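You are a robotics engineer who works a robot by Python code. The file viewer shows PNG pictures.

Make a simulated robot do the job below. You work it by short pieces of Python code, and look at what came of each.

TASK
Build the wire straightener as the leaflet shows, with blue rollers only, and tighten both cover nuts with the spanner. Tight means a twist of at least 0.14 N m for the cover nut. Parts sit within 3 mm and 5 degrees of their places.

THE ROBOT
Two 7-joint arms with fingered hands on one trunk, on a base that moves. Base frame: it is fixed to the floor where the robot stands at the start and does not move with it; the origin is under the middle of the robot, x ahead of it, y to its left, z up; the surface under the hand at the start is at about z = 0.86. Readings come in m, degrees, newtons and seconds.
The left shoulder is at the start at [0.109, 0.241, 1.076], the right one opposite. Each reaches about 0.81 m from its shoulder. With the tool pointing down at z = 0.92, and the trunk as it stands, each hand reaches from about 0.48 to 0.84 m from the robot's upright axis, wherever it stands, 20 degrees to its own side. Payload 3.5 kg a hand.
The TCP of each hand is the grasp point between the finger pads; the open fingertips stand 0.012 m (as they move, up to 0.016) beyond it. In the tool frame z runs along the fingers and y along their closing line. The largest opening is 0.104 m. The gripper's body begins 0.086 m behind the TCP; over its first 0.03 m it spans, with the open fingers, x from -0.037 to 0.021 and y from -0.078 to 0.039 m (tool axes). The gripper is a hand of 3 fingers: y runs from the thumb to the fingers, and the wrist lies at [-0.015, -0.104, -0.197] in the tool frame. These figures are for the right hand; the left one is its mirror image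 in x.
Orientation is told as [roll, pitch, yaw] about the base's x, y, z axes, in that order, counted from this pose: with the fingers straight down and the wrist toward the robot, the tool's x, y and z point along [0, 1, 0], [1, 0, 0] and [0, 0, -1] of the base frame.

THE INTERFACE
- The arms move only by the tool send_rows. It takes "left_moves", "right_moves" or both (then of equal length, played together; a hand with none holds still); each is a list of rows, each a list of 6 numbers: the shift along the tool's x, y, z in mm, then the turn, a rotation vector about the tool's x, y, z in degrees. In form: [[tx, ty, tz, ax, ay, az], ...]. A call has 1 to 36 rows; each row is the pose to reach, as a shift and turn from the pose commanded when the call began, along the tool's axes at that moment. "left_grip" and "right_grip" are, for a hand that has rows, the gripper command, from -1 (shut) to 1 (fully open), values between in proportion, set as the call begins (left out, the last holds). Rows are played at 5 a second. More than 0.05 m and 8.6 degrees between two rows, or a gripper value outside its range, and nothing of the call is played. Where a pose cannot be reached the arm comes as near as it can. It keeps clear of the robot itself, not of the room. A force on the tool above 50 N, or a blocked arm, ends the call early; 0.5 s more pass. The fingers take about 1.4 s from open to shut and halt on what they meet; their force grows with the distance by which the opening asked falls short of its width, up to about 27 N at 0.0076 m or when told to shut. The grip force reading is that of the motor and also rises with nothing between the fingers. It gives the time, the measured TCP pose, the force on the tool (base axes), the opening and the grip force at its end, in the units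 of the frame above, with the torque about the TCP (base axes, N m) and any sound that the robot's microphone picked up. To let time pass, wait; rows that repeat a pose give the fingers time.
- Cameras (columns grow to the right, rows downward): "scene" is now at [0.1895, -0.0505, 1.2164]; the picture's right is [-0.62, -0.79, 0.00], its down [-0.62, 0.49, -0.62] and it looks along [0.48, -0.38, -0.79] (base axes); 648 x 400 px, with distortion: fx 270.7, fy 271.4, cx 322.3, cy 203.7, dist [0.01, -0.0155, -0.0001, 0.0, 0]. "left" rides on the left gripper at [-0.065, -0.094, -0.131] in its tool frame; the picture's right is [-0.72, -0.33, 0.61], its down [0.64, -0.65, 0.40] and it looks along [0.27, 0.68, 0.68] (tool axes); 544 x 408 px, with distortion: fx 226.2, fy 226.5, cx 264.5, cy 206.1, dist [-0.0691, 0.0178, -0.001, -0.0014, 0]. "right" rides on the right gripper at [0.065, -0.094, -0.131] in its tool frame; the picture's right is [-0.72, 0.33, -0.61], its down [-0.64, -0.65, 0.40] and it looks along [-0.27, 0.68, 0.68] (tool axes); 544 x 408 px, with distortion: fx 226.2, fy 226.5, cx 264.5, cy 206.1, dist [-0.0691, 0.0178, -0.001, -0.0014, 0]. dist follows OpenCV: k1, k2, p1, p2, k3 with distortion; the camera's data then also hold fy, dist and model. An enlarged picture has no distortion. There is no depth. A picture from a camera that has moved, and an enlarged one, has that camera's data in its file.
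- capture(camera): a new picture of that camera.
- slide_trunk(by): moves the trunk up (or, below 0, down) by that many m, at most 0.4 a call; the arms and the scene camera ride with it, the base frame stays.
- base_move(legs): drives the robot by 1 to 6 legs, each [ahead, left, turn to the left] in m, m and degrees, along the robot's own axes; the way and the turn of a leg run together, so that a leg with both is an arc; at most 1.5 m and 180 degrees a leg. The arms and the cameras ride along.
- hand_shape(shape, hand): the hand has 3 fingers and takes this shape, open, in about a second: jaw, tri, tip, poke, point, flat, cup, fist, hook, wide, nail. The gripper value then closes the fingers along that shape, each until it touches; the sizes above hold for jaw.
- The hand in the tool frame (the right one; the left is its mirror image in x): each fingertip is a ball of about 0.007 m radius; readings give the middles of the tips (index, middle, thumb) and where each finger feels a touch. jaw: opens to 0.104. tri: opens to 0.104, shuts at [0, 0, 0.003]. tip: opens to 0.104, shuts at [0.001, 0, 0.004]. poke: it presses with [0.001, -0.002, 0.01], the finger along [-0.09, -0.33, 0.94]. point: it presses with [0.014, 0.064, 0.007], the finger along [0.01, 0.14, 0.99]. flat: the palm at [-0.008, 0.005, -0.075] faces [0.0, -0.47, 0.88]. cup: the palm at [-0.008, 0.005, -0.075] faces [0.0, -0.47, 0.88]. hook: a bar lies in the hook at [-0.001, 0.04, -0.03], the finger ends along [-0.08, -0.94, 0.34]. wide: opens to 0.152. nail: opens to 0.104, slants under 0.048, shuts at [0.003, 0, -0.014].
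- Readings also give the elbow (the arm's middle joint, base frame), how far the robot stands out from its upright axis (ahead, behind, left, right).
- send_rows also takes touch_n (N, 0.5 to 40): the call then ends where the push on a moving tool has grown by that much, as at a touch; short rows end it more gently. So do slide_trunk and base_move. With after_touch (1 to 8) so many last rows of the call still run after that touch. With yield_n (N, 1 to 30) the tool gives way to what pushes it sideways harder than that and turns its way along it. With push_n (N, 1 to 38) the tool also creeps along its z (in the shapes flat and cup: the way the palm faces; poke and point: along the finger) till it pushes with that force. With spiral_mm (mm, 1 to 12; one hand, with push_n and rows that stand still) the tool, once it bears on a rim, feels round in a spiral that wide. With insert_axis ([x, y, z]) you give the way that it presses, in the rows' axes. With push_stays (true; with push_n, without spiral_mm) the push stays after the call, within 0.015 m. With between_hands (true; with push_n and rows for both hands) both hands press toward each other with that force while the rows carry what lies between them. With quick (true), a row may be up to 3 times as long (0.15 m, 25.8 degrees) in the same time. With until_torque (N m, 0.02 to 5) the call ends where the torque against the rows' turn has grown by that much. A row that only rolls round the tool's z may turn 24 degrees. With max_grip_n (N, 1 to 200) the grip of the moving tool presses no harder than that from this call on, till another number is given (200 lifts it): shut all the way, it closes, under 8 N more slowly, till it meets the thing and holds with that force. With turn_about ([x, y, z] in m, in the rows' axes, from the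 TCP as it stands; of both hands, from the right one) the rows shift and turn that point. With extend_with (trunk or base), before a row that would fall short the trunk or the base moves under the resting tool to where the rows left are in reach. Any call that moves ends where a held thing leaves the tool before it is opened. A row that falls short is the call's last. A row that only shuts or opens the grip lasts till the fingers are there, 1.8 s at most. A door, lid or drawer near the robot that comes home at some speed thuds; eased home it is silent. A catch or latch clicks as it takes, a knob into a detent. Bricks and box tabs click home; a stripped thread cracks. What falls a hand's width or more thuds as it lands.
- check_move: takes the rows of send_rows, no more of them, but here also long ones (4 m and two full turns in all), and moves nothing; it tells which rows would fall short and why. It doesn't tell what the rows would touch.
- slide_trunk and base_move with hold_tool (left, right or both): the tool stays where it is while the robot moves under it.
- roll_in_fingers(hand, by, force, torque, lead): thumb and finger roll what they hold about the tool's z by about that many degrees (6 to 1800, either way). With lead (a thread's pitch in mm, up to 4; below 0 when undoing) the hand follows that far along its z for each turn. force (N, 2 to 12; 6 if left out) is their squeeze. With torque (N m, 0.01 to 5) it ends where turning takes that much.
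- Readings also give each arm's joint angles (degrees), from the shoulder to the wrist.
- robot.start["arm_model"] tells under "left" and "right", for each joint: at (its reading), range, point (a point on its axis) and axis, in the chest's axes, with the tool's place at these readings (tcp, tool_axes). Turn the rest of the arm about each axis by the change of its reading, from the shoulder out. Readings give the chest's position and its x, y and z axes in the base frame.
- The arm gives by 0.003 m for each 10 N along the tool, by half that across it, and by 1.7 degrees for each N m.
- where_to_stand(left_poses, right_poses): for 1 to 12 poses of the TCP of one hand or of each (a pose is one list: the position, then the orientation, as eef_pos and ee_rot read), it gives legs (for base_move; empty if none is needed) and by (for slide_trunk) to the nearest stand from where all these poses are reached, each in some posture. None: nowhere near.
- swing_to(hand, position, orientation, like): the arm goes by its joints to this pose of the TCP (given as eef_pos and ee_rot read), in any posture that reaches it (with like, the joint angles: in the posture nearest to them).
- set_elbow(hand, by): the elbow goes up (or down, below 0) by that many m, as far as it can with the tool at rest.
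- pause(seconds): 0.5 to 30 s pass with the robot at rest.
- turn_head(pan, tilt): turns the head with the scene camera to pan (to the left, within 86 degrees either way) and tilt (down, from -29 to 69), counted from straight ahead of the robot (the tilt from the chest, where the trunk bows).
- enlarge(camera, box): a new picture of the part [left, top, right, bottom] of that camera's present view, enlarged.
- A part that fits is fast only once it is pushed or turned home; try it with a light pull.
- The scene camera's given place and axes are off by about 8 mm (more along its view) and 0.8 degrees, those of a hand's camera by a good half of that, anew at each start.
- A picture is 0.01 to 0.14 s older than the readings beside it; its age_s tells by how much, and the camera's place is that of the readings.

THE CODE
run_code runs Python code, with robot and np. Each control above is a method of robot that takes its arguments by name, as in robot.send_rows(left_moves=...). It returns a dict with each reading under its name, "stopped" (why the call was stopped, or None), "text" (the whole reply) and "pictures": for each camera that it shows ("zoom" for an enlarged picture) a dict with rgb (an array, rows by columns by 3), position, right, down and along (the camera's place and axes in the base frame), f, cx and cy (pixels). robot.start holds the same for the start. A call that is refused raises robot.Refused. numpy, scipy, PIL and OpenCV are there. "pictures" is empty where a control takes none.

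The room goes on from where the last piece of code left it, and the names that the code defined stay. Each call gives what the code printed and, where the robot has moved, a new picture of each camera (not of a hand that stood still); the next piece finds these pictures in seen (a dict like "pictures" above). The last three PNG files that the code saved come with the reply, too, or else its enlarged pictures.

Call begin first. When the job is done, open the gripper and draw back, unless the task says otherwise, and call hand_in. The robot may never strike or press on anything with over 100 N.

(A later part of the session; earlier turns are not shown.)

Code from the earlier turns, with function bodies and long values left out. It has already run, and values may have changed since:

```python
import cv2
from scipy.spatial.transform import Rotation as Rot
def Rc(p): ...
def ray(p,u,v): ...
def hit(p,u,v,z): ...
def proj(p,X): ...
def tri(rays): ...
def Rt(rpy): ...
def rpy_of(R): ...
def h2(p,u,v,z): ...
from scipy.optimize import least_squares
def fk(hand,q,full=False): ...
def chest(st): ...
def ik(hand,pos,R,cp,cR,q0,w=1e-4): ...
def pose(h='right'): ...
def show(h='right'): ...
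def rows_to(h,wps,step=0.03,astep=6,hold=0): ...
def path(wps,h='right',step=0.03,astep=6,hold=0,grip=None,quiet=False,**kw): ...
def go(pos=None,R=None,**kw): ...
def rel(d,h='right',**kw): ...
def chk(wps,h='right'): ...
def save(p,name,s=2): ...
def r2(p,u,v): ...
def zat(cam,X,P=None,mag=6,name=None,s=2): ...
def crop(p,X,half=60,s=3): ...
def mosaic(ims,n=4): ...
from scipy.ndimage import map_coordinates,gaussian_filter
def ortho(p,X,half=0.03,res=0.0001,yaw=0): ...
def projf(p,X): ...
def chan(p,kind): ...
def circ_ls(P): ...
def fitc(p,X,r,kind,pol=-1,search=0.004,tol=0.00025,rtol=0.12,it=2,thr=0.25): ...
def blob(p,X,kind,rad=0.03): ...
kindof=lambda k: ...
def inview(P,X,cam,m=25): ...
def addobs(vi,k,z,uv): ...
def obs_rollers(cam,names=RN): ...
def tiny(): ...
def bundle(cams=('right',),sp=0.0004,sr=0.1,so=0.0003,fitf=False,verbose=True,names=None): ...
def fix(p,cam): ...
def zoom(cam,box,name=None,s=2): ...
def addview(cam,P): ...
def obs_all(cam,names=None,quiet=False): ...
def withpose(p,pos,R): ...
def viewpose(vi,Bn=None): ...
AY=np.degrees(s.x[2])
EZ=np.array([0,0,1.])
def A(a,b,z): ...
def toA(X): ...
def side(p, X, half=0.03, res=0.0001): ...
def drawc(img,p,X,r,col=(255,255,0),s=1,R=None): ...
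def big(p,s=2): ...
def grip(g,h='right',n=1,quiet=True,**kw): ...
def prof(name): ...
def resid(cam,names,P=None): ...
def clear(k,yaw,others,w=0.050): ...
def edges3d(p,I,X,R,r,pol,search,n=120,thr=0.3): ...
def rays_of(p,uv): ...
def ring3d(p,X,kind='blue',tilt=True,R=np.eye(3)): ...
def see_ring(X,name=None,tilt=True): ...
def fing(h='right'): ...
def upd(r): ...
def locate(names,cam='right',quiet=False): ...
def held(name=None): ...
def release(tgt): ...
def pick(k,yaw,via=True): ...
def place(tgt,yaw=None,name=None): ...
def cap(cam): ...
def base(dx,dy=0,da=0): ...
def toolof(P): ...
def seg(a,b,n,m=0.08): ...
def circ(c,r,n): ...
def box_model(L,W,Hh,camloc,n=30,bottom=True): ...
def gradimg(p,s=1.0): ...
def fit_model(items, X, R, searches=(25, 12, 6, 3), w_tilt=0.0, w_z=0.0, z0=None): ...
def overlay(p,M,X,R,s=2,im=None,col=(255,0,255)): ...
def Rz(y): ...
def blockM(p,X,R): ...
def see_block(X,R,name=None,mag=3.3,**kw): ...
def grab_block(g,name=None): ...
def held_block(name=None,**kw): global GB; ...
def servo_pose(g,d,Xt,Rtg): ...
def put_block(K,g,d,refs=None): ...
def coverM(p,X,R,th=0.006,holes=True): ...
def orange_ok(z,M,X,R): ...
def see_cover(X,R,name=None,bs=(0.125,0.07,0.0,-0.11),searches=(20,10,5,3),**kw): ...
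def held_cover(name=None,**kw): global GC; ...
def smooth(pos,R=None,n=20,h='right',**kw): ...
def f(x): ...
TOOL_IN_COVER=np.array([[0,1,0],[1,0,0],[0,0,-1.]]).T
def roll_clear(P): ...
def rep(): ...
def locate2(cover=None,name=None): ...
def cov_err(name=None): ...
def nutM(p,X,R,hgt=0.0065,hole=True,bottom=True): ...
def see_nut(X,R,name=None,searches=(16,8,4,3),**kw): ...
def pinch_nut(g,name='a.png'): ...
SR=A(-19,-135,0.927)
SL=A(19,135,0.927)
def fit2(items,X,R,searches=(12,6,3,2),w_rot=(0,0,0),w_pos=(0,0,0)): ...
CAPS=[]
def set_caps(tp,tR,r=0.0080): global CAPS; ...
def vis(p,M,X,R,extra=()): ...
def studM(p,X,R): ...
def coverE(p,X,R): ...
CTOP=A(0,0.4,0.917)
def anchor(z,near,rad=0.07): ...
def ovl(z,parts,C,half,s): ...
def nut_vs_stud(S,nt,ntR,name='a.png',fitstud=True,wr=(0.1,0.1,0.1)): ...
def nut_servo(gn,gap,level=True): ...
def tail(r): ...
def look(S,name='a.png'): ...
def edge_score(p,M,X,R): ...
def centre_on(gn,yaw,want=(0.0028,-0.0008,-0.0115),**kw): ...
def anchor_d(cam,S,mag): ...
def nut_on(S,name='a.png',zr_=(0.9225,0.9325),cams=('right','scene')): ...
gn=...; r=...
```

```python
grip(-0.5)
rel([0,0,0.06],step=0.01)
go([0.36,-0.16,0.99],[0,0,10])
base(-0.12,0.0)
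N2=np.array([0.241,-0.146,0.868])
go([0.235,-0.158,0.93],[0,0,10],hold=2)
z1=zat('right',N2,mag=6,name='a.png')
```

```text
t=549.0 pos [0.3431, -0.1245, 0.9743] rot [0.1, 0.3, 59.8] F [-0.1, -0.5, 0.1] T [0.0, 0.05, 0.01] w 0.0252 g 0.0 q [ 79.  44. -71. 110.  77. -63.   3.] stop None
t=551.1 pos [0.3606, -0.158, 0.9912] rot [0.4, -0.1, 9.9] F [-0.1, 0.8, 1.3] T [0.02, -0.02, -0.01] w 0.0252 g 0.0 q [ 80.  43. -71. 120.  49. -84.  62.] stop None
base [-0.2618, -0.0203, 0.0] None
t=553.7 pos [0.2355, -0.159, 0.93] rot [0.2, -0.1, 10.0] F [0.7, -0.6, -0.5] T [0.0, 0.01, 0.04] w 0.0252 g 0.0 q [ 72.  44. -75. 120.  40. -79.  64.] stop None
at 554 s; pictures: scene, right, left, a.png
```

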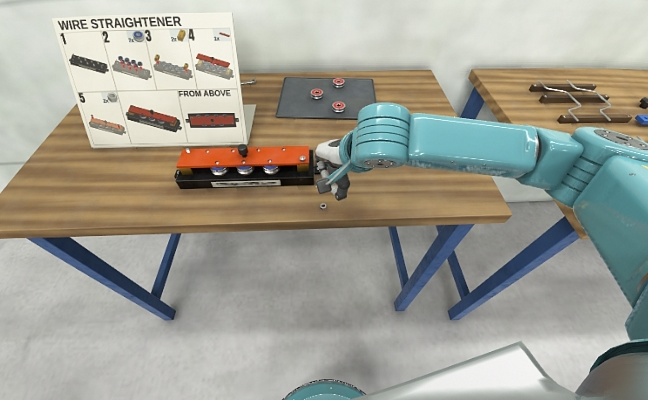

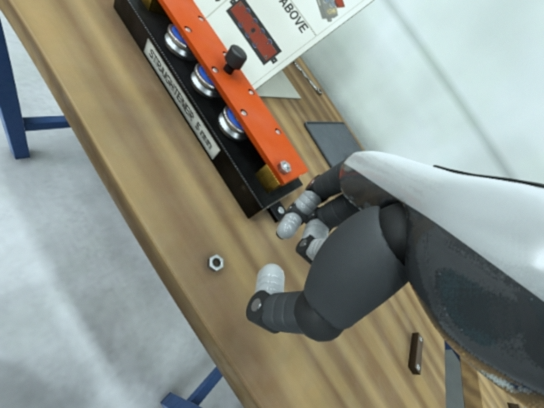

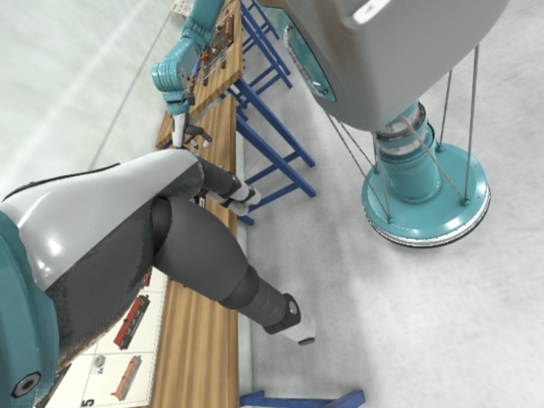

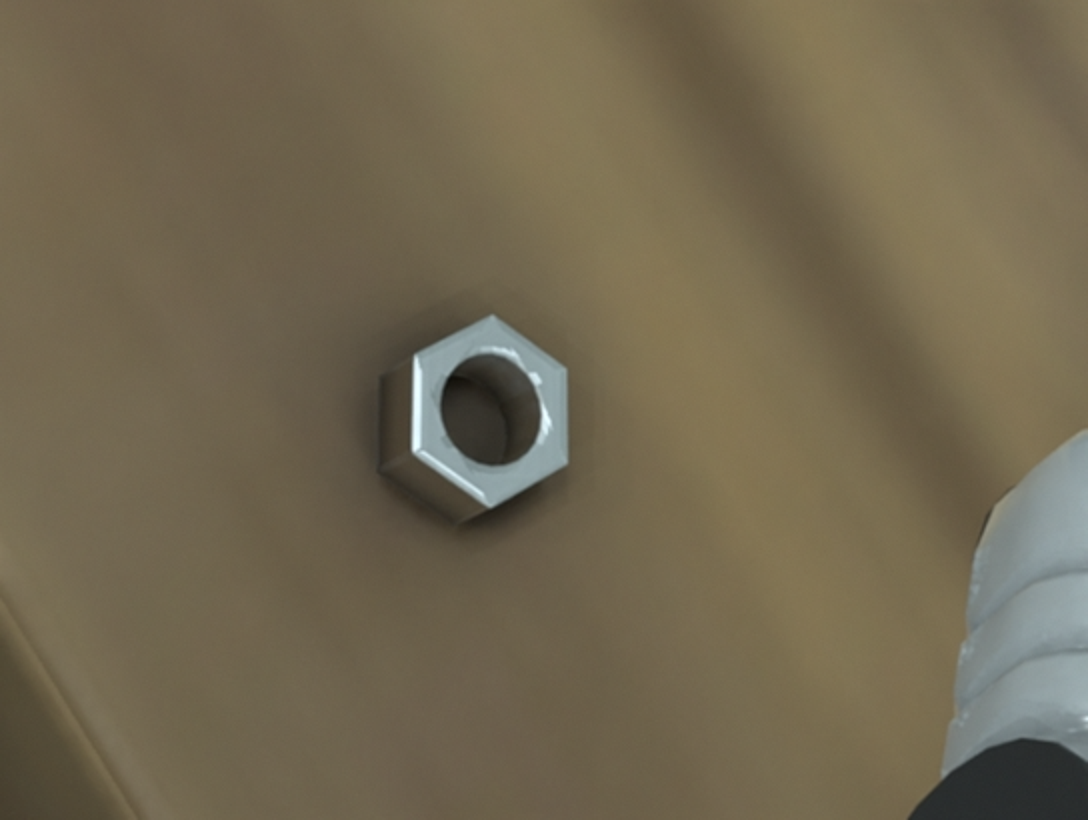

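```python
cor=np.array([h2(z1,*p,0.868) for p in[(492,314),(568,368),(568,463),(490,508),(413,452),(413,354)]]);c=cor.mean(0)
a0=np.degrees(np.angle(np.exp(6j*np.arctan2(*(cor-c)[:,[1,0]].T)).mean()))/6; ny=(a0+30+30)%60-30;print(c,ny)
g=see_nut(c,Rz(ny),None,w_tilt=5,w_z=3); N2=g['X'].copy(); ny=(ny+g['yaw'])/2
Rd=Rt([0,0,ny])
go(N2*[1,1,0]+[0,0,0.877]-Rd@np.array([0.0026,-0.0005,0]),Rd,hold=4,grip=-0.54);fing()
g=see_nut(N2,Rz(ny),'a.png',w_tilt=5,w_z=1)
assert g['n']>0.55 and np.linalg.norm(g['tool'][:2]-[0.0025,0])<0.004
g2=pinch_nut(g,None)
zat('right',pose()[0]+[0,0,0.01],mag=6,name='b.png',s=1.3)
```

```text
[ 0.2371 -0.1427  0.868 ] 10.406288172867754
nut [ 0.2369 -0.1426  0.8682] yaw 9.82 tilt [-0.11  0.06] n 0.79 tool [14.6   5.73 62.47]
t=555.0 pos [0.2381, -0.1438, 0.8758] rot [-0.3, 0.1, 10.1] F [-0.2, 0.1, 0.5] T [-0.02, 0.02, 0.04] w 0.0243 g 0.0 q [ 68.  40. -79. 115.  33. -75.  66.] stop None
tips [[0.0019, 0.0189, -0.0132], [-0.0089, -0.0039, -0.047], [0.0018, -0.02, -0.0145]] touch None
nut [ 0.2373 -0.1422  0.8692] yaw 11.62 tilt [-0.02  0.03] n 0.71 tool [ 2.52 -0.39  7.06]
t=556.6 pos [0.2367, -0.1454, 0.8606] rot [-0.3, 0.1, 10.1] F [-0.4, 0.5, -0.7] T [0.05, 0.02, 0.04] w 0.0243 g 0.1 q [ 66.  40. -80. 114.  31. -73.  66.] stop None
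t=558.2 pos [0.237, -0.1444, 0.8553] rot [-0.3, 0.1, 10.1] F [-0.7, -0.8, 0.1] T [-0.02, 0.0, -0.02] w 0.0243 g 0.0 q [ 66.  40. -80. 113.  30. -72.  67.] stop None
tips [[0.0019, 0.0189, -0.0132], [-0.0089, -0.0039, -0.047], [0.0018, -0.02, -0.0145]] touch None
t=561.6 pos [0.2374, -0.1443, 0.8549] rot [-0.2, 0.1, 10.1] F [-0.6, -0.1, 2.7] T [0.03, 0.03, -0.01] w 0.008 g 5.3 q [ 65.  40. -80. 113.  30. -72.  67.] stop None
tips [[0.0042, 0.0103, -0.0129], [-0.0091, -0.003, -0.0571], [0.0034, -0.0139, -0.0159]] touch [[0.0006, 0.0047, -0.0096], None, [0.0023, -0.0091, -0.0112]]
t=562.9 pos [0.2366, -0.145, 0.8763] rot [-0.3, 0.1, 10.1] F [0.7, -0.6, 0.0] T [0.01, -0.01, 0.04] w 0.0075 g 4.9 q [ 67.  40. -78. 115.  32. -75.  66.] stop None
tips [[0.0042, 0.0103, -0.0129], [-0.0091, -0.003, -0.0571], [0.0034, -0.0139, -0.0159]] touch [[0.0004, 0.005, -0.0094], None, [0.0014, -0.0077, -0.0096]]
nut [ 0.2572 -0.1523  0.8633] yaw -2.25 tilt [5.75 9.26] n 0.38 tool [-10.56  17.92  12.85]
at 563 s; pictures: scene, right, a.png, b.png
```

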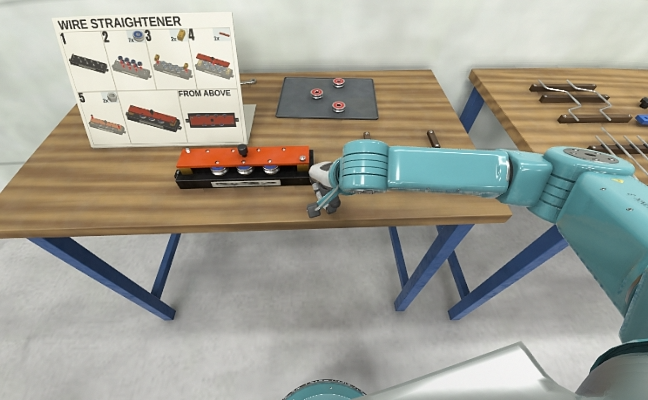

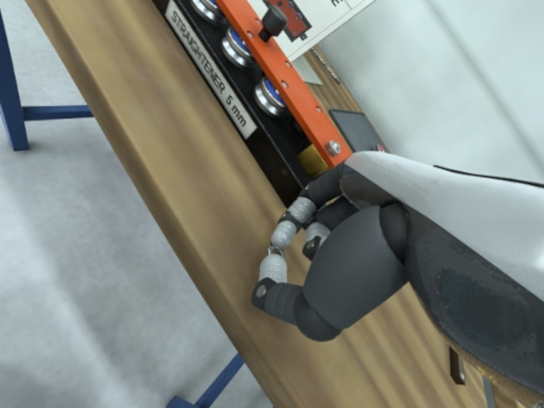

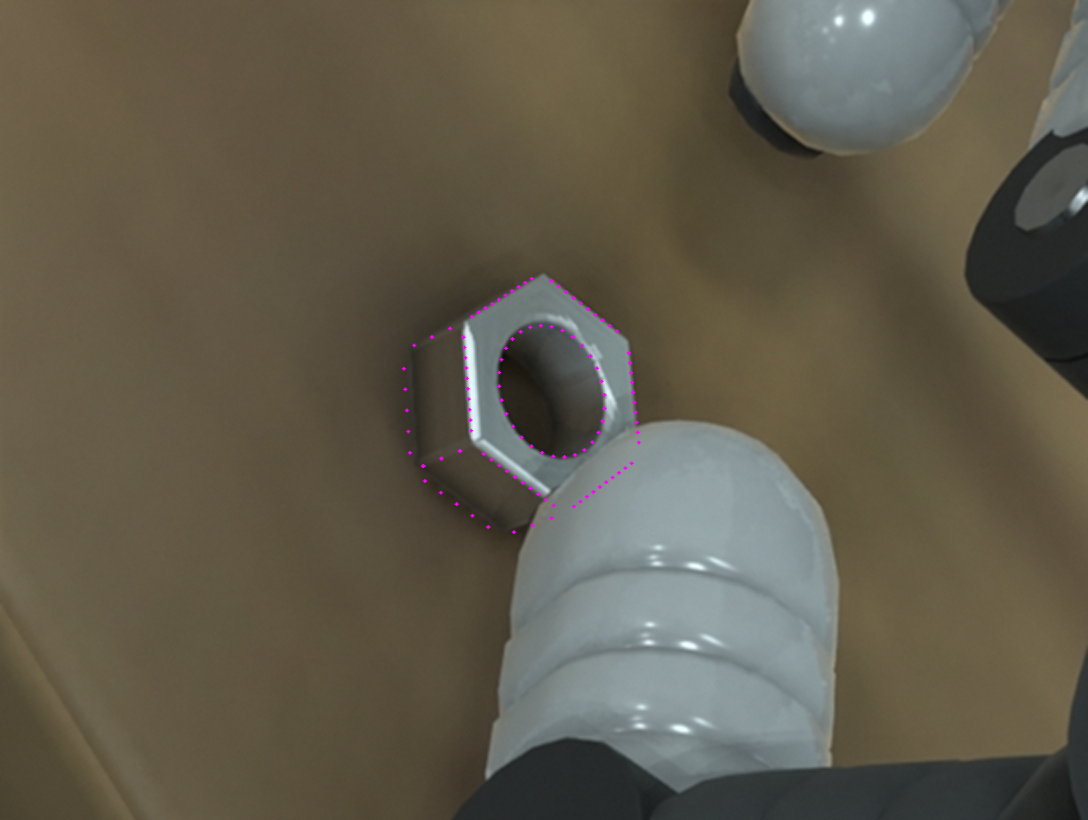

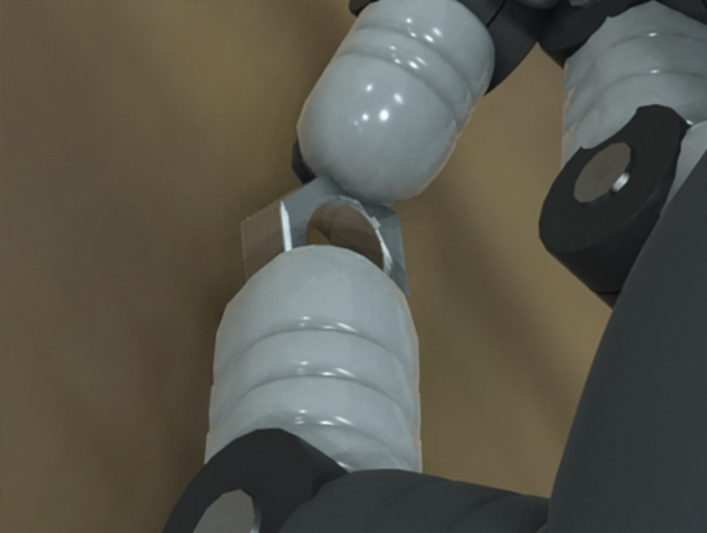

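```python
path([(pose()[0]*[1,1,0]+[0,0,0.96],None),([0.24,-0.13,0.995],[0,0,60])],step=0.015,astep=5)
base(0.20,0.24)
NT=np.array([0.0024,-0.0018,-0.0112])
Rd=Rt([0,0,60]); tgtp=SL+[0,0,0.0065+0.012]-Rd@NT
path([(tgtp*[1,1,0]+[0,0,0.98],Rd),(tgtp,None)],step=0.012,astep=5,hold=3);fing()
gn=nut_vs_stud(SL,NT,TOOL_IN_COVER.T)
```

```text
t=566.5 pos [0.2415, -0.1302, 0.9953] rot [0.1, -0.3, 60.2] F [-0.1, 0.0, 0.1] T [-0.01, -0.01, 0.0] w 0.0066 g 5.5 q [ 81.  44. -69. 106.  81. -64.  -1.] stop None
base [-0.0575, 0.2148, 0.2] None
t=571.0 pos [0.4436, 0.1315, 0.934] rot [0.1, -0.3, 60.0] F [0.0, 0.2, 0.1] T [0.0, 0.0, -0.01] w 0.0066 g 5.3 q [ 75.  39. -73. 104.  73. -59.   1.] stop None
tips [[0.0037, 0.009, -0.0132], [-0.0091, -0.003, -0.0571], [0.0015, -0.0141, -0.0159]] touch [[0.0005, 0.0041, -0.0077], None, [-0.0008, -0.0091, -0.0071]]
anchors [ 0.2 -0.5 -0. ] 0.91 [-0.7  0.1 -0.3] 0.87 stud [ 19.3462 134.7644   0.9267] 0.52
nut bottom - stud top mm [ 4.27  0.38 10.08] yaw 64.4 tilt [-9.5  0.6] n 0.53 tool [ 1.7 -0.8 -8.6]
at 571 s; pictures: scene, right, left, a.png
```

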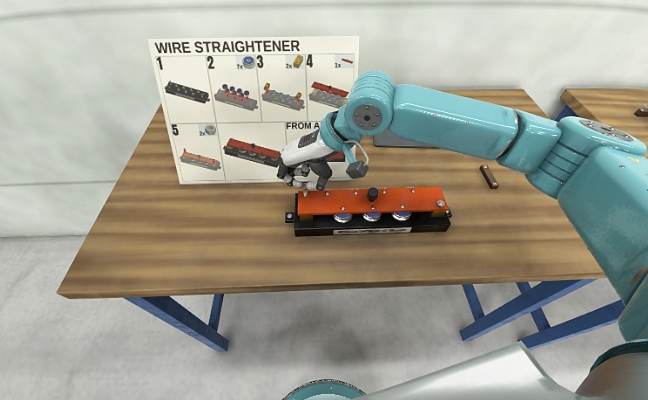

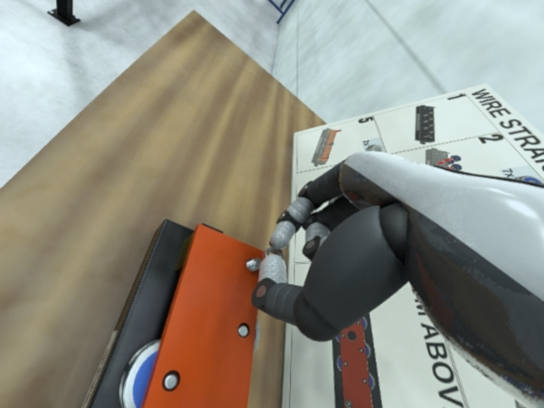

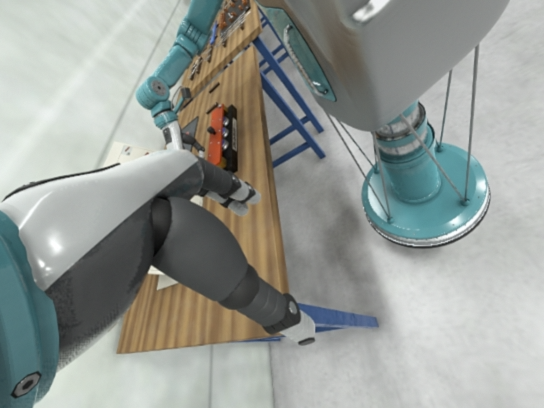

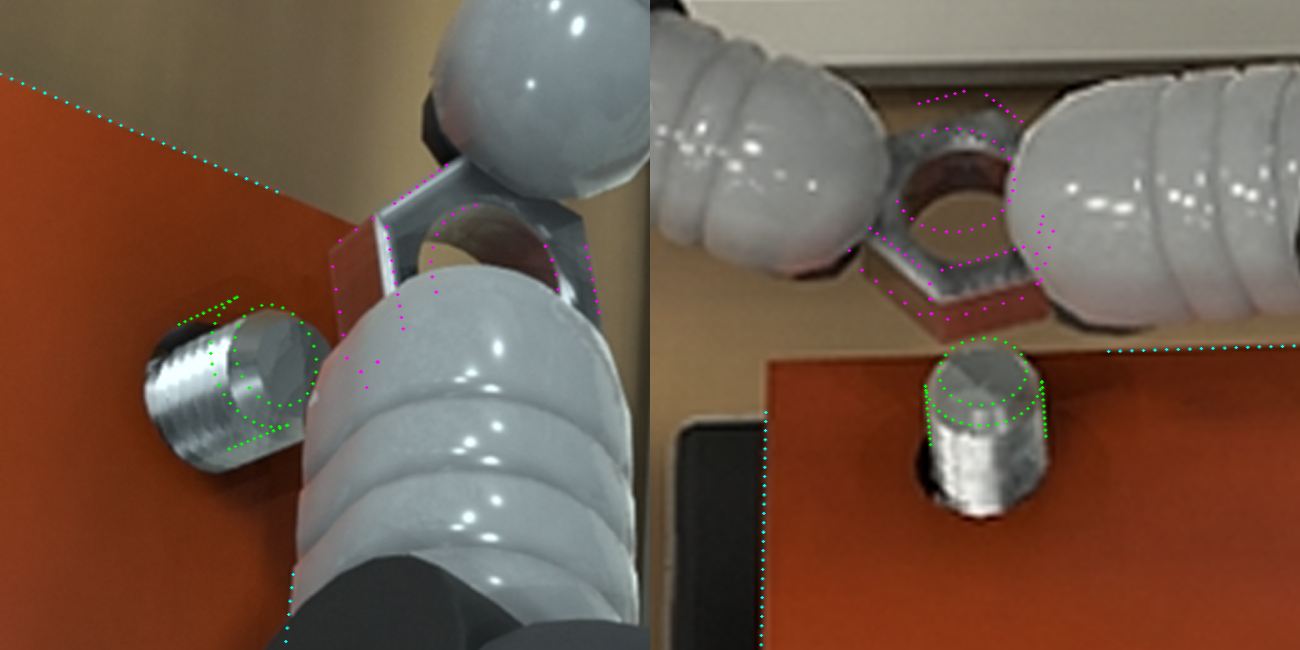

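```python
def anchor_stud(z,S,ex=(),span=0.002):
    sf=lambda p,X,R: vis(p,studM(p,X,R),X,R,ex)
    v=S-z['position'];v/=np.linalg.norm(v);e1=np.cross(v,EZ);e1/=np.linalg.norm(e1);e2=np.cross(v,e1)
    M=sf(z,S,np.eye(3)); gr=np.arange(-span,span+1e-9,0.0002)
    _,a,b=max((edge_score(z,M,S+a*e1+b*e2,np.eye(3)),a,b) for a in gr for b in gr)
    g=fit2([(z,sf)],S+a*e1+b*e2,np.eye(3),searches=(4,2),w_rot=(300,300,300),w_pos=(3,3,3))
    dd=S-g['X']; dd-=v*(dd@v)
    q=dict(z);q['position']=z['position']+dd;q['d']=dd;q['an']=g['n'];return q
def views(S):
    zr=zat('right',S+[0,0,0.006],mag=5); zs=zat('scene',S+[0,0,0.006],mag=6)
    tp,tR=toolof(zr); set_caps(tp,tR); return zr,zs,tp,tR
def draw2(zr,zs,S,gn,name='a.png'):
    nf=lambda p,X,R: vis(p,nutM(p,X,R),X,R); ims=[]
    for z,half,s in((zr,130,2.5),(zs,65,5)):
        u0=proj(z,S+[0,0,.005]); im=cv2.warpAffine(z['rgb'],np.array([[s,0,(half-u0[0])*s],[0,s,(half-u0[1])*s]],float),(650,650),flags=cv2.INTER_CUBIC)
        ex=[(gn['X']-gn['R'][:,2]*0.003,)*2+(0.007,)]
        for M,X,R,col in [(nf(z,gn['X'],gn['R']),gn['X'],gn['R'],(255,0,255)),(vis(z,studM(z,S,np.eye(3)),S,np.eye(3),ex),S,np.eye(3),(0,255,0)),(vis(z,coverE(z,CTOP,Rz(AY)),CTOP,Rz(AY)),CTOP,Rz(AY),(0,255,255))]:
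            if len(M):
              for u,v in (projf(z,X+M[:,:3]@R.T)-u0+half)*s:
                if abs(u)<4000 and abs(v)<4000: cv2.circle(im,(int(round(u*8)),int(round(v*8))),8,col,-1,cv2.LINE_AA,3)
        ims.append(im)
    save(np.hstack(ims),name,1)
zr0,zs0,tp,tR=views(SL)
oldr=dict(zr0);oldr['position']=zr0['position']+np.array([.2,-.5,0])/1e3; olds=dict(zs0);olds['position']=zs0['position']+np.array([-.7,.1,-.3])/1e3
unr=lambda u,v: np.array([u,v])/2.5-130+proj(oldr,SL+[0,0,.005]); uns=lambda u,v: np.array([u-650,v])/5-65+proj(olds,SL+[0,0,.005])
zr=anchor_stud(zr0,SL);zs=anchor_stud(zs0,SL);print(zr['d'],zr['an'],zs['d'],zs['an']); tp=tp+zr['d'];set_caps(tp,tR)
rc=0.013/np.sqrt(3); C=lambda a,z=0: np.array([rc*np.cos(np.radians(a)),rc*np.sin(np.radians(a)),z])
cs=[(zr,unr(378,215),C(90)),(zr,unr(470,155),C(30)),(zr,unr(582,215),C(-30)),(zr,unr(330,257),C(90,-.0065)),
    (zs,uns(942,302),C(90)),(zs,uns(872,240),C(30)),(zs,uns(1000,110),C(-90)),(zs,uns(945,343),C(90,-.0065)),(zs,uns(1048,315),C(150,-.0065))]
s=least_squares(lambda x:np.concatenate([projf(z,x[:3]+Rot.from_rotvec(x[3:]).as_matrix()@c)-uv for z,uv,c in cs]),np.r_[gn['X'],Rot.from_matrix(gn['R']).as_rotvec()],x_scale=[1e-3]*3+[.02]*3);print(s.fun.round(1))
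def finish(zr,zs,tp,tR,S,X,R,searches=(6,4,3,2),name='a.png'):
    nf=lambda p,X,R: vis(p,nutM(p,X,R),X,R)
    gn=fit2([(zr,nf),(zs,nf)],X,R,searches=searches,w_rot=(.1,.1,.1),w_pos=(.3,.3,.3))
    gn['tool']=tR.T@(gn['X']-tp);gn['toolR']=tR.T@gn['R'];gn['tp']=tp;gn['tR']=tR;gn['stud']=S;gn['bot']=gn['X']-gn['R'][:,2]*0.0065
    print('nut bottom - stud top mm',((gn['bot']-S)*1e3).round(2),'yaw',round(gn['yaw'],1),'tilt',gn['tilt'].round(1),'n',round(gn['n'],2),'tool',(gn['tool']*1e3).round(1))
    draw2(zr,zs,S,gn,name); return gn
print(np.degrees(Rot.from_rotvec(s.x[3:]).as_matrix()[:2,2]))
gn=finish(zr,zs,tp,tR,SL,s.x[:3],Rot.from_rotvec(s.x[3:]).as_matrix())
```

```text
[0.0003 0.0012 0.0006] 0.71875 [-0.0001  0.0002 -0.0001] 0.765625
[-3.2  0.9 -1.  -0.8 -0.5  1.9 -3.3 -0.9 -0.5 -3.7 -2.7 -5.4 -0.9 -4.  -0.9 -3.   0.1 -2.8]
[-13.3326   0.5949]
nut bottom - stud top mm [ 2.44  0.61 13.  ] yaw 62.8 tilt [-13.7  -1.4] n 0.62 tool [  3.3  -3.4 -11. ]
at 571 s; pictures: a.png
```

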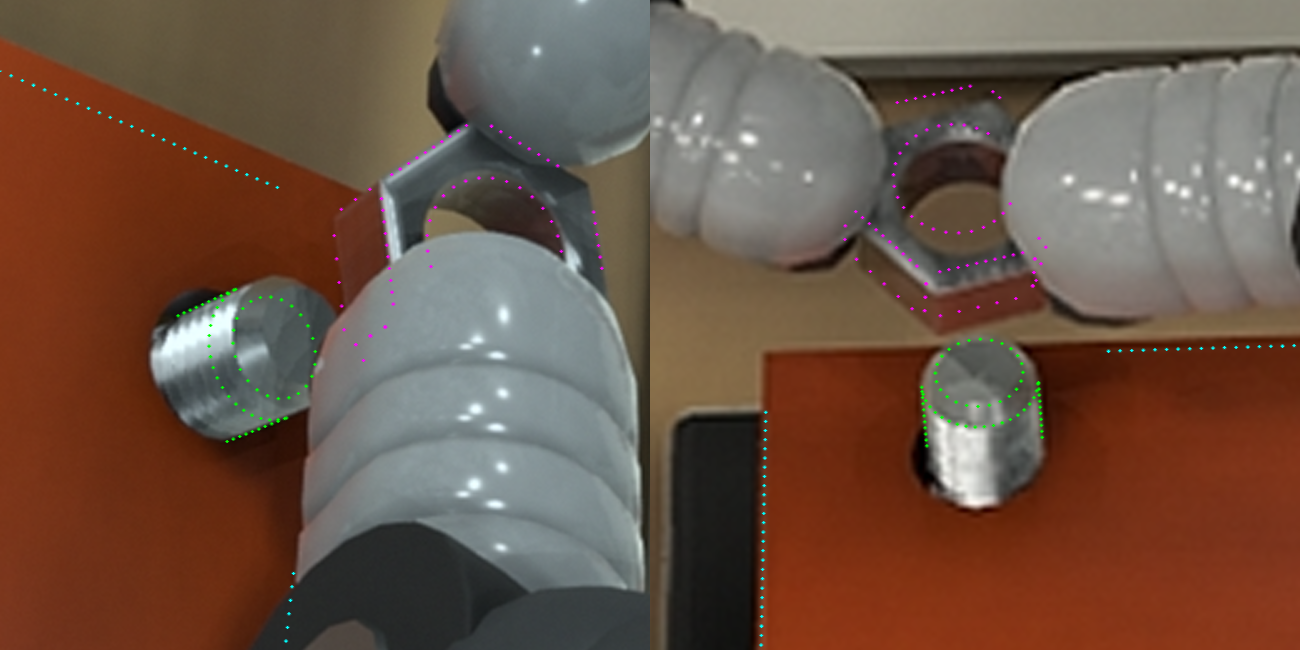

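```python
def reanchor(z,uv,S):
    o,dv=ray(z,*uv); Q=o+dv*((S-o)@dv); q=dict(z);q['position']=z['position']+(S-Q);q['d']=z.get('d',0)+(S-Q);return q
unr=lambda u,v,z=zr: np.array([u,v])/2.5-130+proj(z,SL+[0,0,.005]); uns=lambda u,v,z=zs: np.array([u-650,v])/5-65+proj(z,SL+[0,0,.005])
zr2=reanchor(zr,unr(298,344),SL); print(zr2['d'])
tp2=toolof(zr0)[0]+zr2['d'];set_caps(tp2,tR)
cs=[(zr2,unr(383,183),C(90)),(zr2,unr(474,124),C(30)),(zr2,unr(587,183),C(-30)),(zr2,unr(335,222),C(90,-.0065)),
    (zs,uns(938,294),C(90)),(zs,uns(866,230),C(30)),(zs,uns(995,100),C(-90)),(zs,uns(940,335),C(90,-.0065)),(zs,uns(1043,307),C(150,-.0065))]
s=least_squares(lambda x:np.concatenate([projf(z,x[:3]+Rot.from_rotvec(x[3:]).as_matrix()@c)-uv for z,uv,c in cs]),np.r_[gn['X'],Rot.from_matrix(gn['R']).as_rotvec()],x_scale=[1e-3]*3+[.02]*3);print(s.fun.round(1))
print(np.degrees(Rot.from_rotvec(s.x[3:]).as_matrix()[:2,2]))
gn=finish(zr2,zs,tp2,tR,SL,s.x[:3],Rot.from_rotvec(s.x[3:]).as_matrix())
```

```text
[-0.0008  0.0012 -0.0002]
[-0.8  0.8  0.8 -1.7  0.9  0.8 -1.4  0.6  0.1 -0.4 -1.9 -1.3 -0.8 -0.2  0.1  0.5  1.   0.3]
[-12.6683   1.1322]
nut bottom - stud top mm [ 1.82  0.42 11.82] yaw 64.9 tilt [-14.7  -1.4] n 0.72 tool [  2.9  -3.3 -10.7]
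at 571 s; pictures: a.png
```

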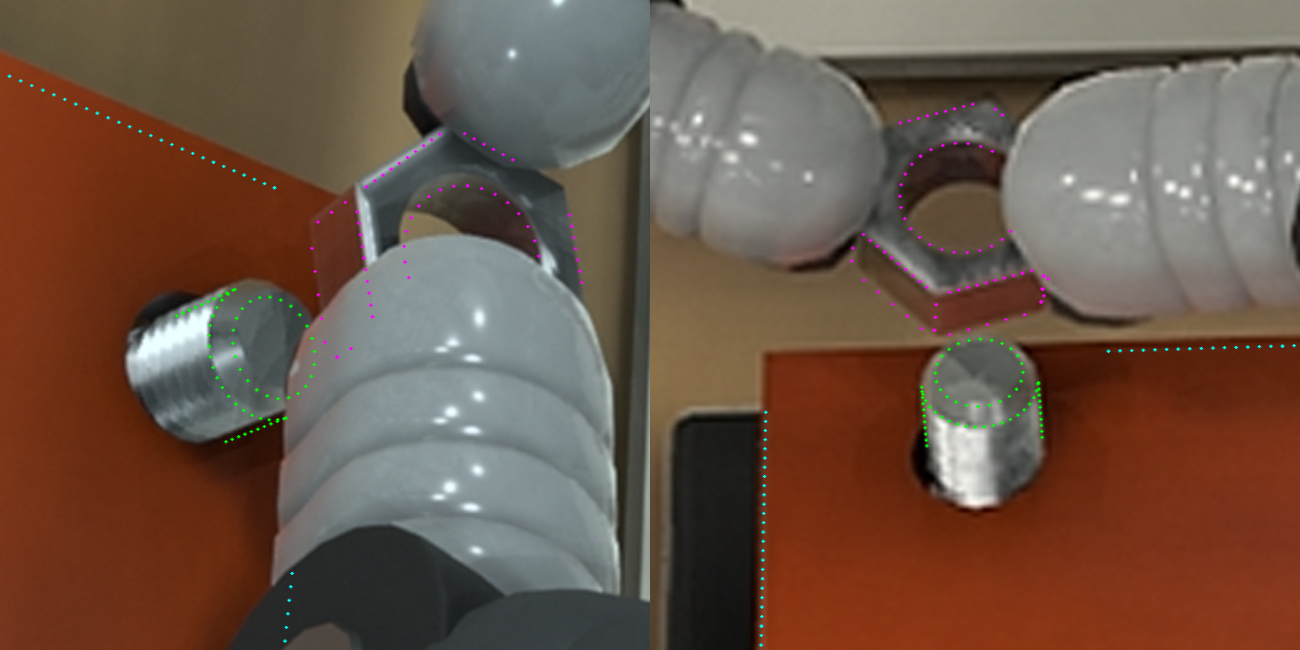

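```python
gm=finish(zr2,zs,tp2,tR,SL,s.x[:3],Rot.from_rotvec(s.x[3:]).as_matrix(),searches=(2,))
def Mf(p,X,R):
    M=vis(p,coverE(p,X,R),X,R); M=M[np.linalg.norm(X+M[:,:3]@R.T-SL,axis=1)<0.07]; return orange_ok(p,M,X,R)
zrw=zat('right',SL,mag=2.5);zrw['position']=zrw['position']+zr2['d']
gc=fit2([(zr2,Mf),(zrw,Mf),(zs,Mf)],CTOP,Rz(AY),searches=(14,7,3,2),w_rot=(300,300,300),w_pos=(.5,.5,.5));print(toA(gc['X']),gc['n'])
CTOP_R=CTOP.copy();CTOP_L=gc['X'].copy();CTOP=CTOP_L
def nut_track(S,gn,name='a.png',searches=(10,6,4,3,2)):
    zr,zs,tp,tR=views(S); a=anchor_d('right',S,2.5); zr['position']=zr['position']+a['d']; tp=tp+a['d']; set_caps(tp,tR); zs=anchor(zs,S)
    print('anchors',(a['d']*1e3).round(1),round(a['an'],2),(zs['d']*1e3).round(1),round(zs['an'],2))
    global LAST; LAST=(zr,zs,tp,tR)
    X,R=tp+tR@gn['tool'],tR@gn['toolR']; nf=lambda p,X,R: vis(p,nutM(p,X,R),X,R); Ms=[nf(z,X,R) for z in(zr,zs)]
    gr=np.arange(-0.0015,0.00151,0.0003)
    _,o=max(((edge_score(zr,Ms[0],X+[i,j,k],R)+edge_score(zs,Ms[1],X+[i,j,k],R)),(i,j,k)) for i in gr for j in gr for k in gr)
    return finish(zr,zs,tp,tR,S,X+o,R,searches=(4,3,2),name=name)
pn,Rn=nut_servo(gm,0.005)
go(pn,Rn,step=0.002,astep=2,hold=2,touch_n=3);fing()
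gn=nut_track(SL,gm)
```

```text
nut bottom - stud top mm [ 1.07 -0.08 12.67] yaw 63.2 tilt [-14.5   3.2] n 0.77 tool [  3.5  -3.6 -11.6]
[-0.5109  0.649   0.9188] 0.8244444444444444
t=573.2 pos [0.4417, 0.132, 0.9275] rot [14.1, 4.4, 61.1] F [-0.2, 1.0, 1.3] T [-0.01, -0.03, -0.06] w 0.0066 g 5.0 q [ 74.  35. -70.  90.  90. -65.  -8.] stop None
tips [[0.0037, 0.009, -0.0132], [-0.0091, -0.003, -0.0571], [0.0015, -0.0141, -0.0159]] touch [[0.0003, 0.0041, -0.0077], None, [-0.0021, -0.0093, -0.0071]]
anchors [-0.1 -0.9 -0.1] 0.98 [ 0.1  0.3 -0.1] 0.82
nut bottom - stud top mm [-0.6   0.13  4.81] yaw 62.3 tilt [-0.6 -0.1] n 0.77 tool [  3.3  -3.1 -11. ]
at 573 s; pictures: scene, right, a.png
```

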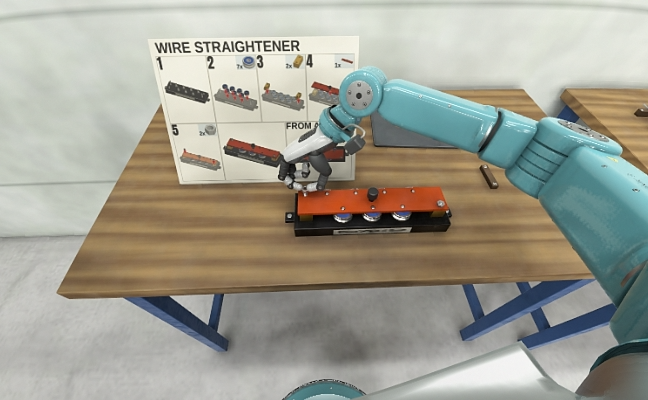

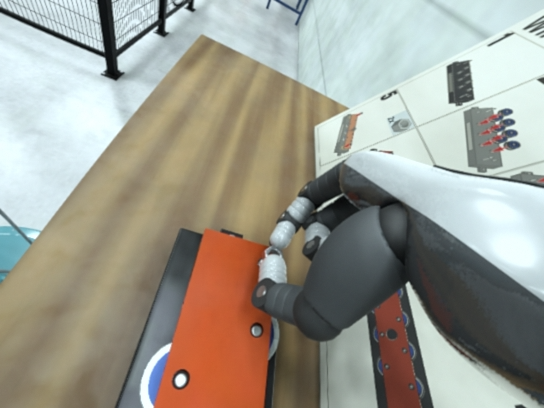

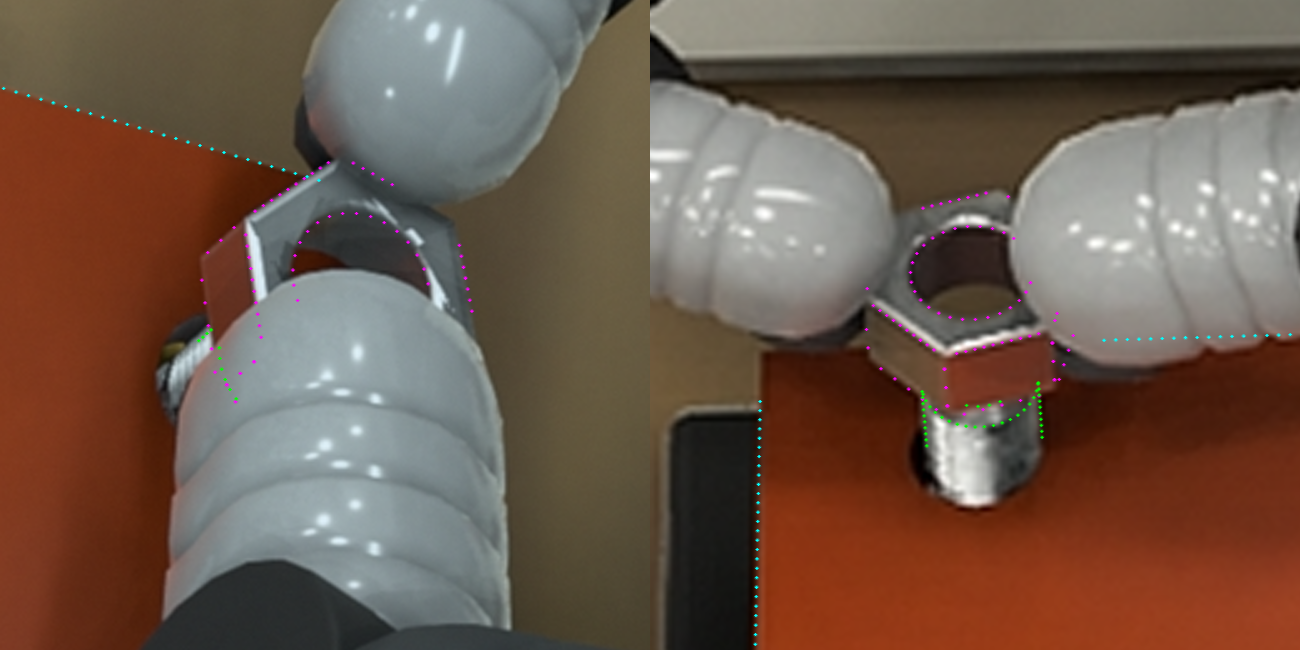

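```python
p,R=pose()
r=path([(p+[0.0005,0.0,-0.0025],None),(p+[0.0005,0.0,-0.0085],None)],step=0.0005,touch_n=2);fing()
gn=nut_track(SL,gn)
```

```text
t=577.0 pos [0.4413, 0.1331, 0.9206] rot [14.1, 4.4, 61.1] F [0.2, -0.2, -1.2] T [0.02, 0.02, 0.0] w 0.0066 g 5.4 q [ 74.  35. -70.  89.  90. -65.  -9.] stop stopped in row 16 (right hand): the force on the tool changed by as much as was asked; the commanded pose now lies on the row's line, as far along as the tool got
tips [[0.0037, 0.009, -0.0132], [-0.0091, -0.003, -0.0571], [0.0015, -0.0141, -0.0159]] touch [[0.0005, 0.0039, -0.0068], None, [-0.001, -0.009, -0.0067]]
anchors [-0.8  0.7  0.2] 0.96 [ 0.1  0.3 -0.1] 0.86
nut bottom - stud top mm [-0.04  0.27 -2.32] yaw 62.6 tilt [-1.7  0.2] n 0.82 tool [ 3.6 -2.9 -9.9]
at 577 s; pictures: scene, right, a.png
```

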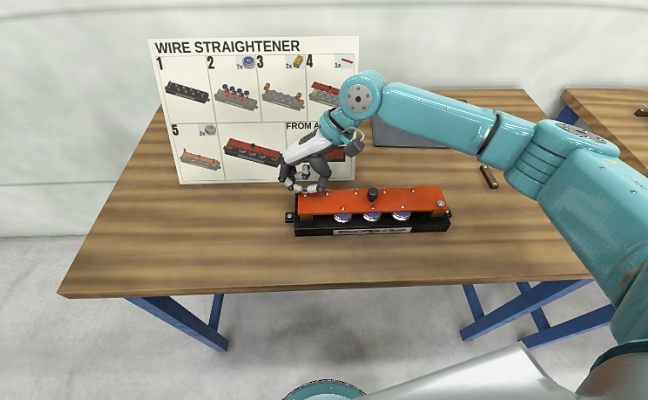

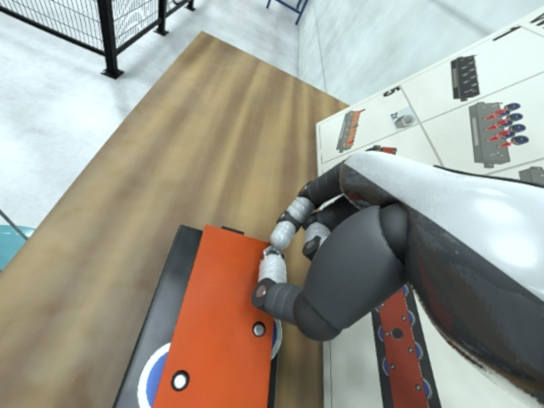

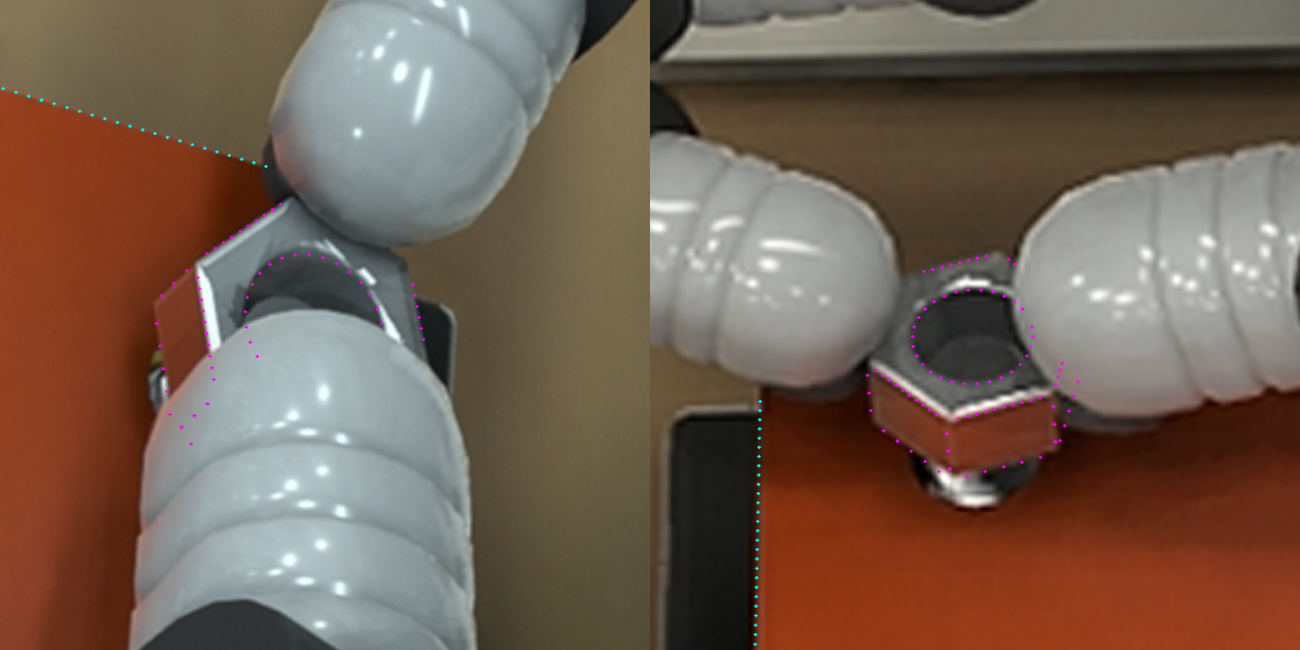

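```python
rel([0,0,-0.0007])
r=upd(robot.roll_in_fingers(hand='right',by=150,force=5,lead=1.25,torque=0.04));show();print(r['text'][-110:].replace('\n',' | '))
gn=nut_on(SL,'a.png',zr_=(0.925,0.9335))
```

```text
t=577.3 pos [0.4413, 0.1331, 0.9206] rot [14.1, 4.3, 61.1] F [-0.9, -0.1, 2.5] T [-0.01, -0.02, -0.03] w 0.0066 g 5.0 q [ 74.  35. -70.  89.  90. -65.  -9.] stop None
t=588.1 pos [0.4422, 0.1315, 0.9198] rot [14.1, 4.4, 61.1] F [1.4, -1.0, 0.3] T [0.01, 0.0, 0.0] w 0.0131 g 0.0 q [ 74.  35. -70.  89.  89. -65.  -9.] stop None
 [0.0018, 1.0, 0.0], [0.1314, -0.0002, 0.9913]] | head pan, tilt: [-15.0, 52.0] | fingers rolled: 149.0 | strokes: 5
anchor [-0.2  1.   0.2] 0.98 nut top [ 18.5992 135.0982   0.9306] yaw 19.0 tilt [-0.7 -0.6] n 0.82 tool [  4.   -3.1 -11. ]
at 588 s; pictures: scene, right, a.png
```

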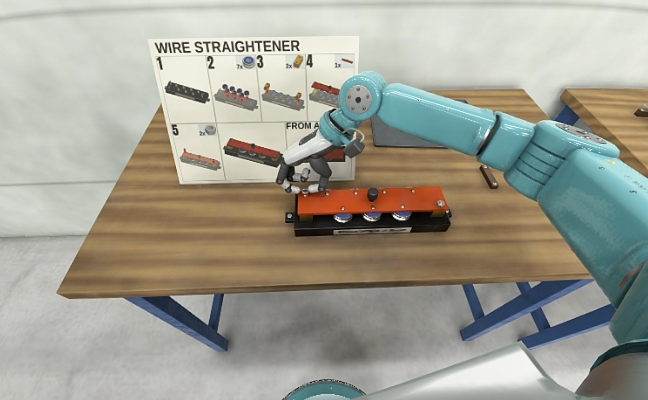

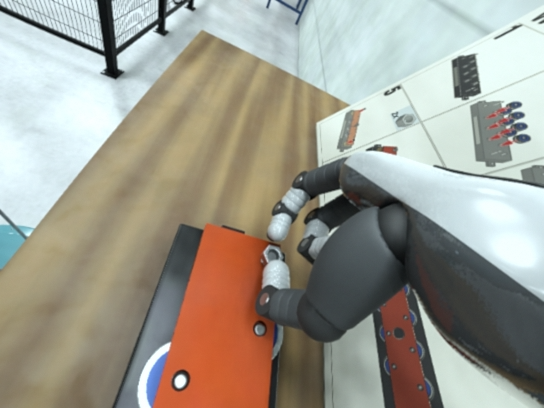

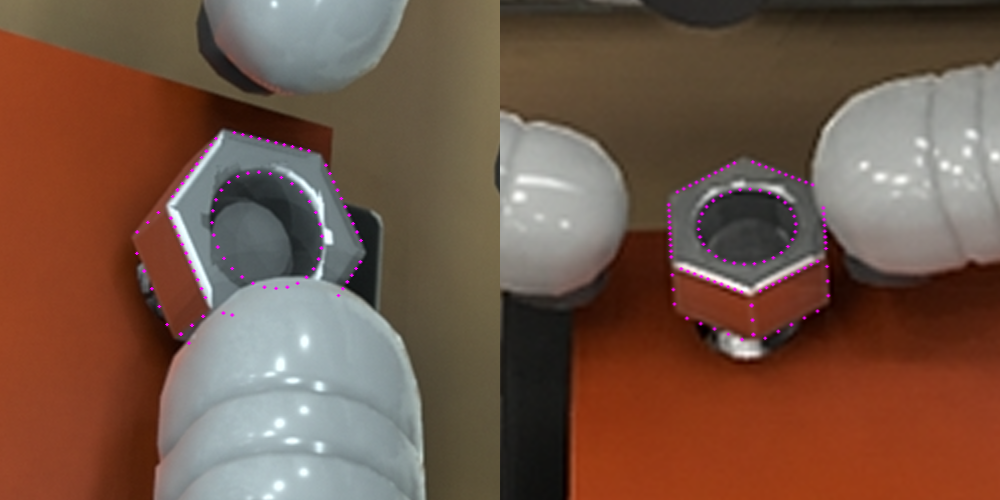

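```python
grip(-0.62)
centre_on(gn,60,want=(0.0028,-0.0012,-0.011))
r=upd(robot.roll_in_fingers(hand='right',by=720,force=5,lead=1.25,torque=0.04));show();print(r['text'][-130:].replace('\n',' | '))
gn=nut_on(SL,'a.png',zr_=(0.9235,0.932))
r=upd(robot.roll_in_fingers(hand='right',by=600,force=5,lead=1.25,torque=0.04));show();print(r['text'][-130:].replace('\n',' | '))
gn=nut_on(SL,'b.png',zr_=(0.9235,0.932))
```

```text
t=590.5 pos [0.4426, 0.1303, 0.9211] rot [0.2, -0.2, 59.7] F [0.3, -0.2, 0.6] T [-0.03, -0.05, 0.01] w 0.0189 g 0.1 q [ 73.  40. -72. 103.  72. -58.   0.] stop None
t=629.0 pos [0.4423, 0.1299, 0.9164] rot [0.3, 0.1, 59.8] F [0.2, 0.5, -0.4] T [-0.03, 0.0, -0.03] w 0.0163 g 0.0 q [ 72.  39. -73. 103.  72. -58.   0.] stop None
 -0.0018, -0.1314], [0.0018, 1.0, 0.0], [0.1314, -0.0002, 0.9913]] | head pan, tilt: [-15.0, 52.0] | fingers rolled: 719.0 | strokes: 18
anchor [1.  1.4 0.1] 0.76 nut top [ 18.7553 135.2025   0.9272] yaw 22.1 tilt [-0.9 -0.3] n 0.65 tool [  4.6  -1.4 -10.3]
t=673.2 pos [0.4431, 0.133, 0.915] rot [0.4, 0.1, 81.1] F [-0.2, -0.2, -0.7] T [0.01, 0.01, 0.01] w 0.0316 g 0.0 q [ 73.  35. -70.  92.  89. -63. -32.] stop the twist at the wrist rose to the torque asked for
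913]] | head pan, tilt: [-15.0, 52.0] | fingers rolled: 553.0 | strokes: 13 | stopped: the twist at the wrist rose to the torque asked for
anchor [-0.3  0.5 -0. ] 0.73 nut top [ 18.4624 135.1433   0.9255] yaw 16.9 tilt [-1.1 -0.1] n 0.93 tool [ 3.  -3.3 -8.9]
at 673 s; pictures: scene, right, a.png, b.png
```

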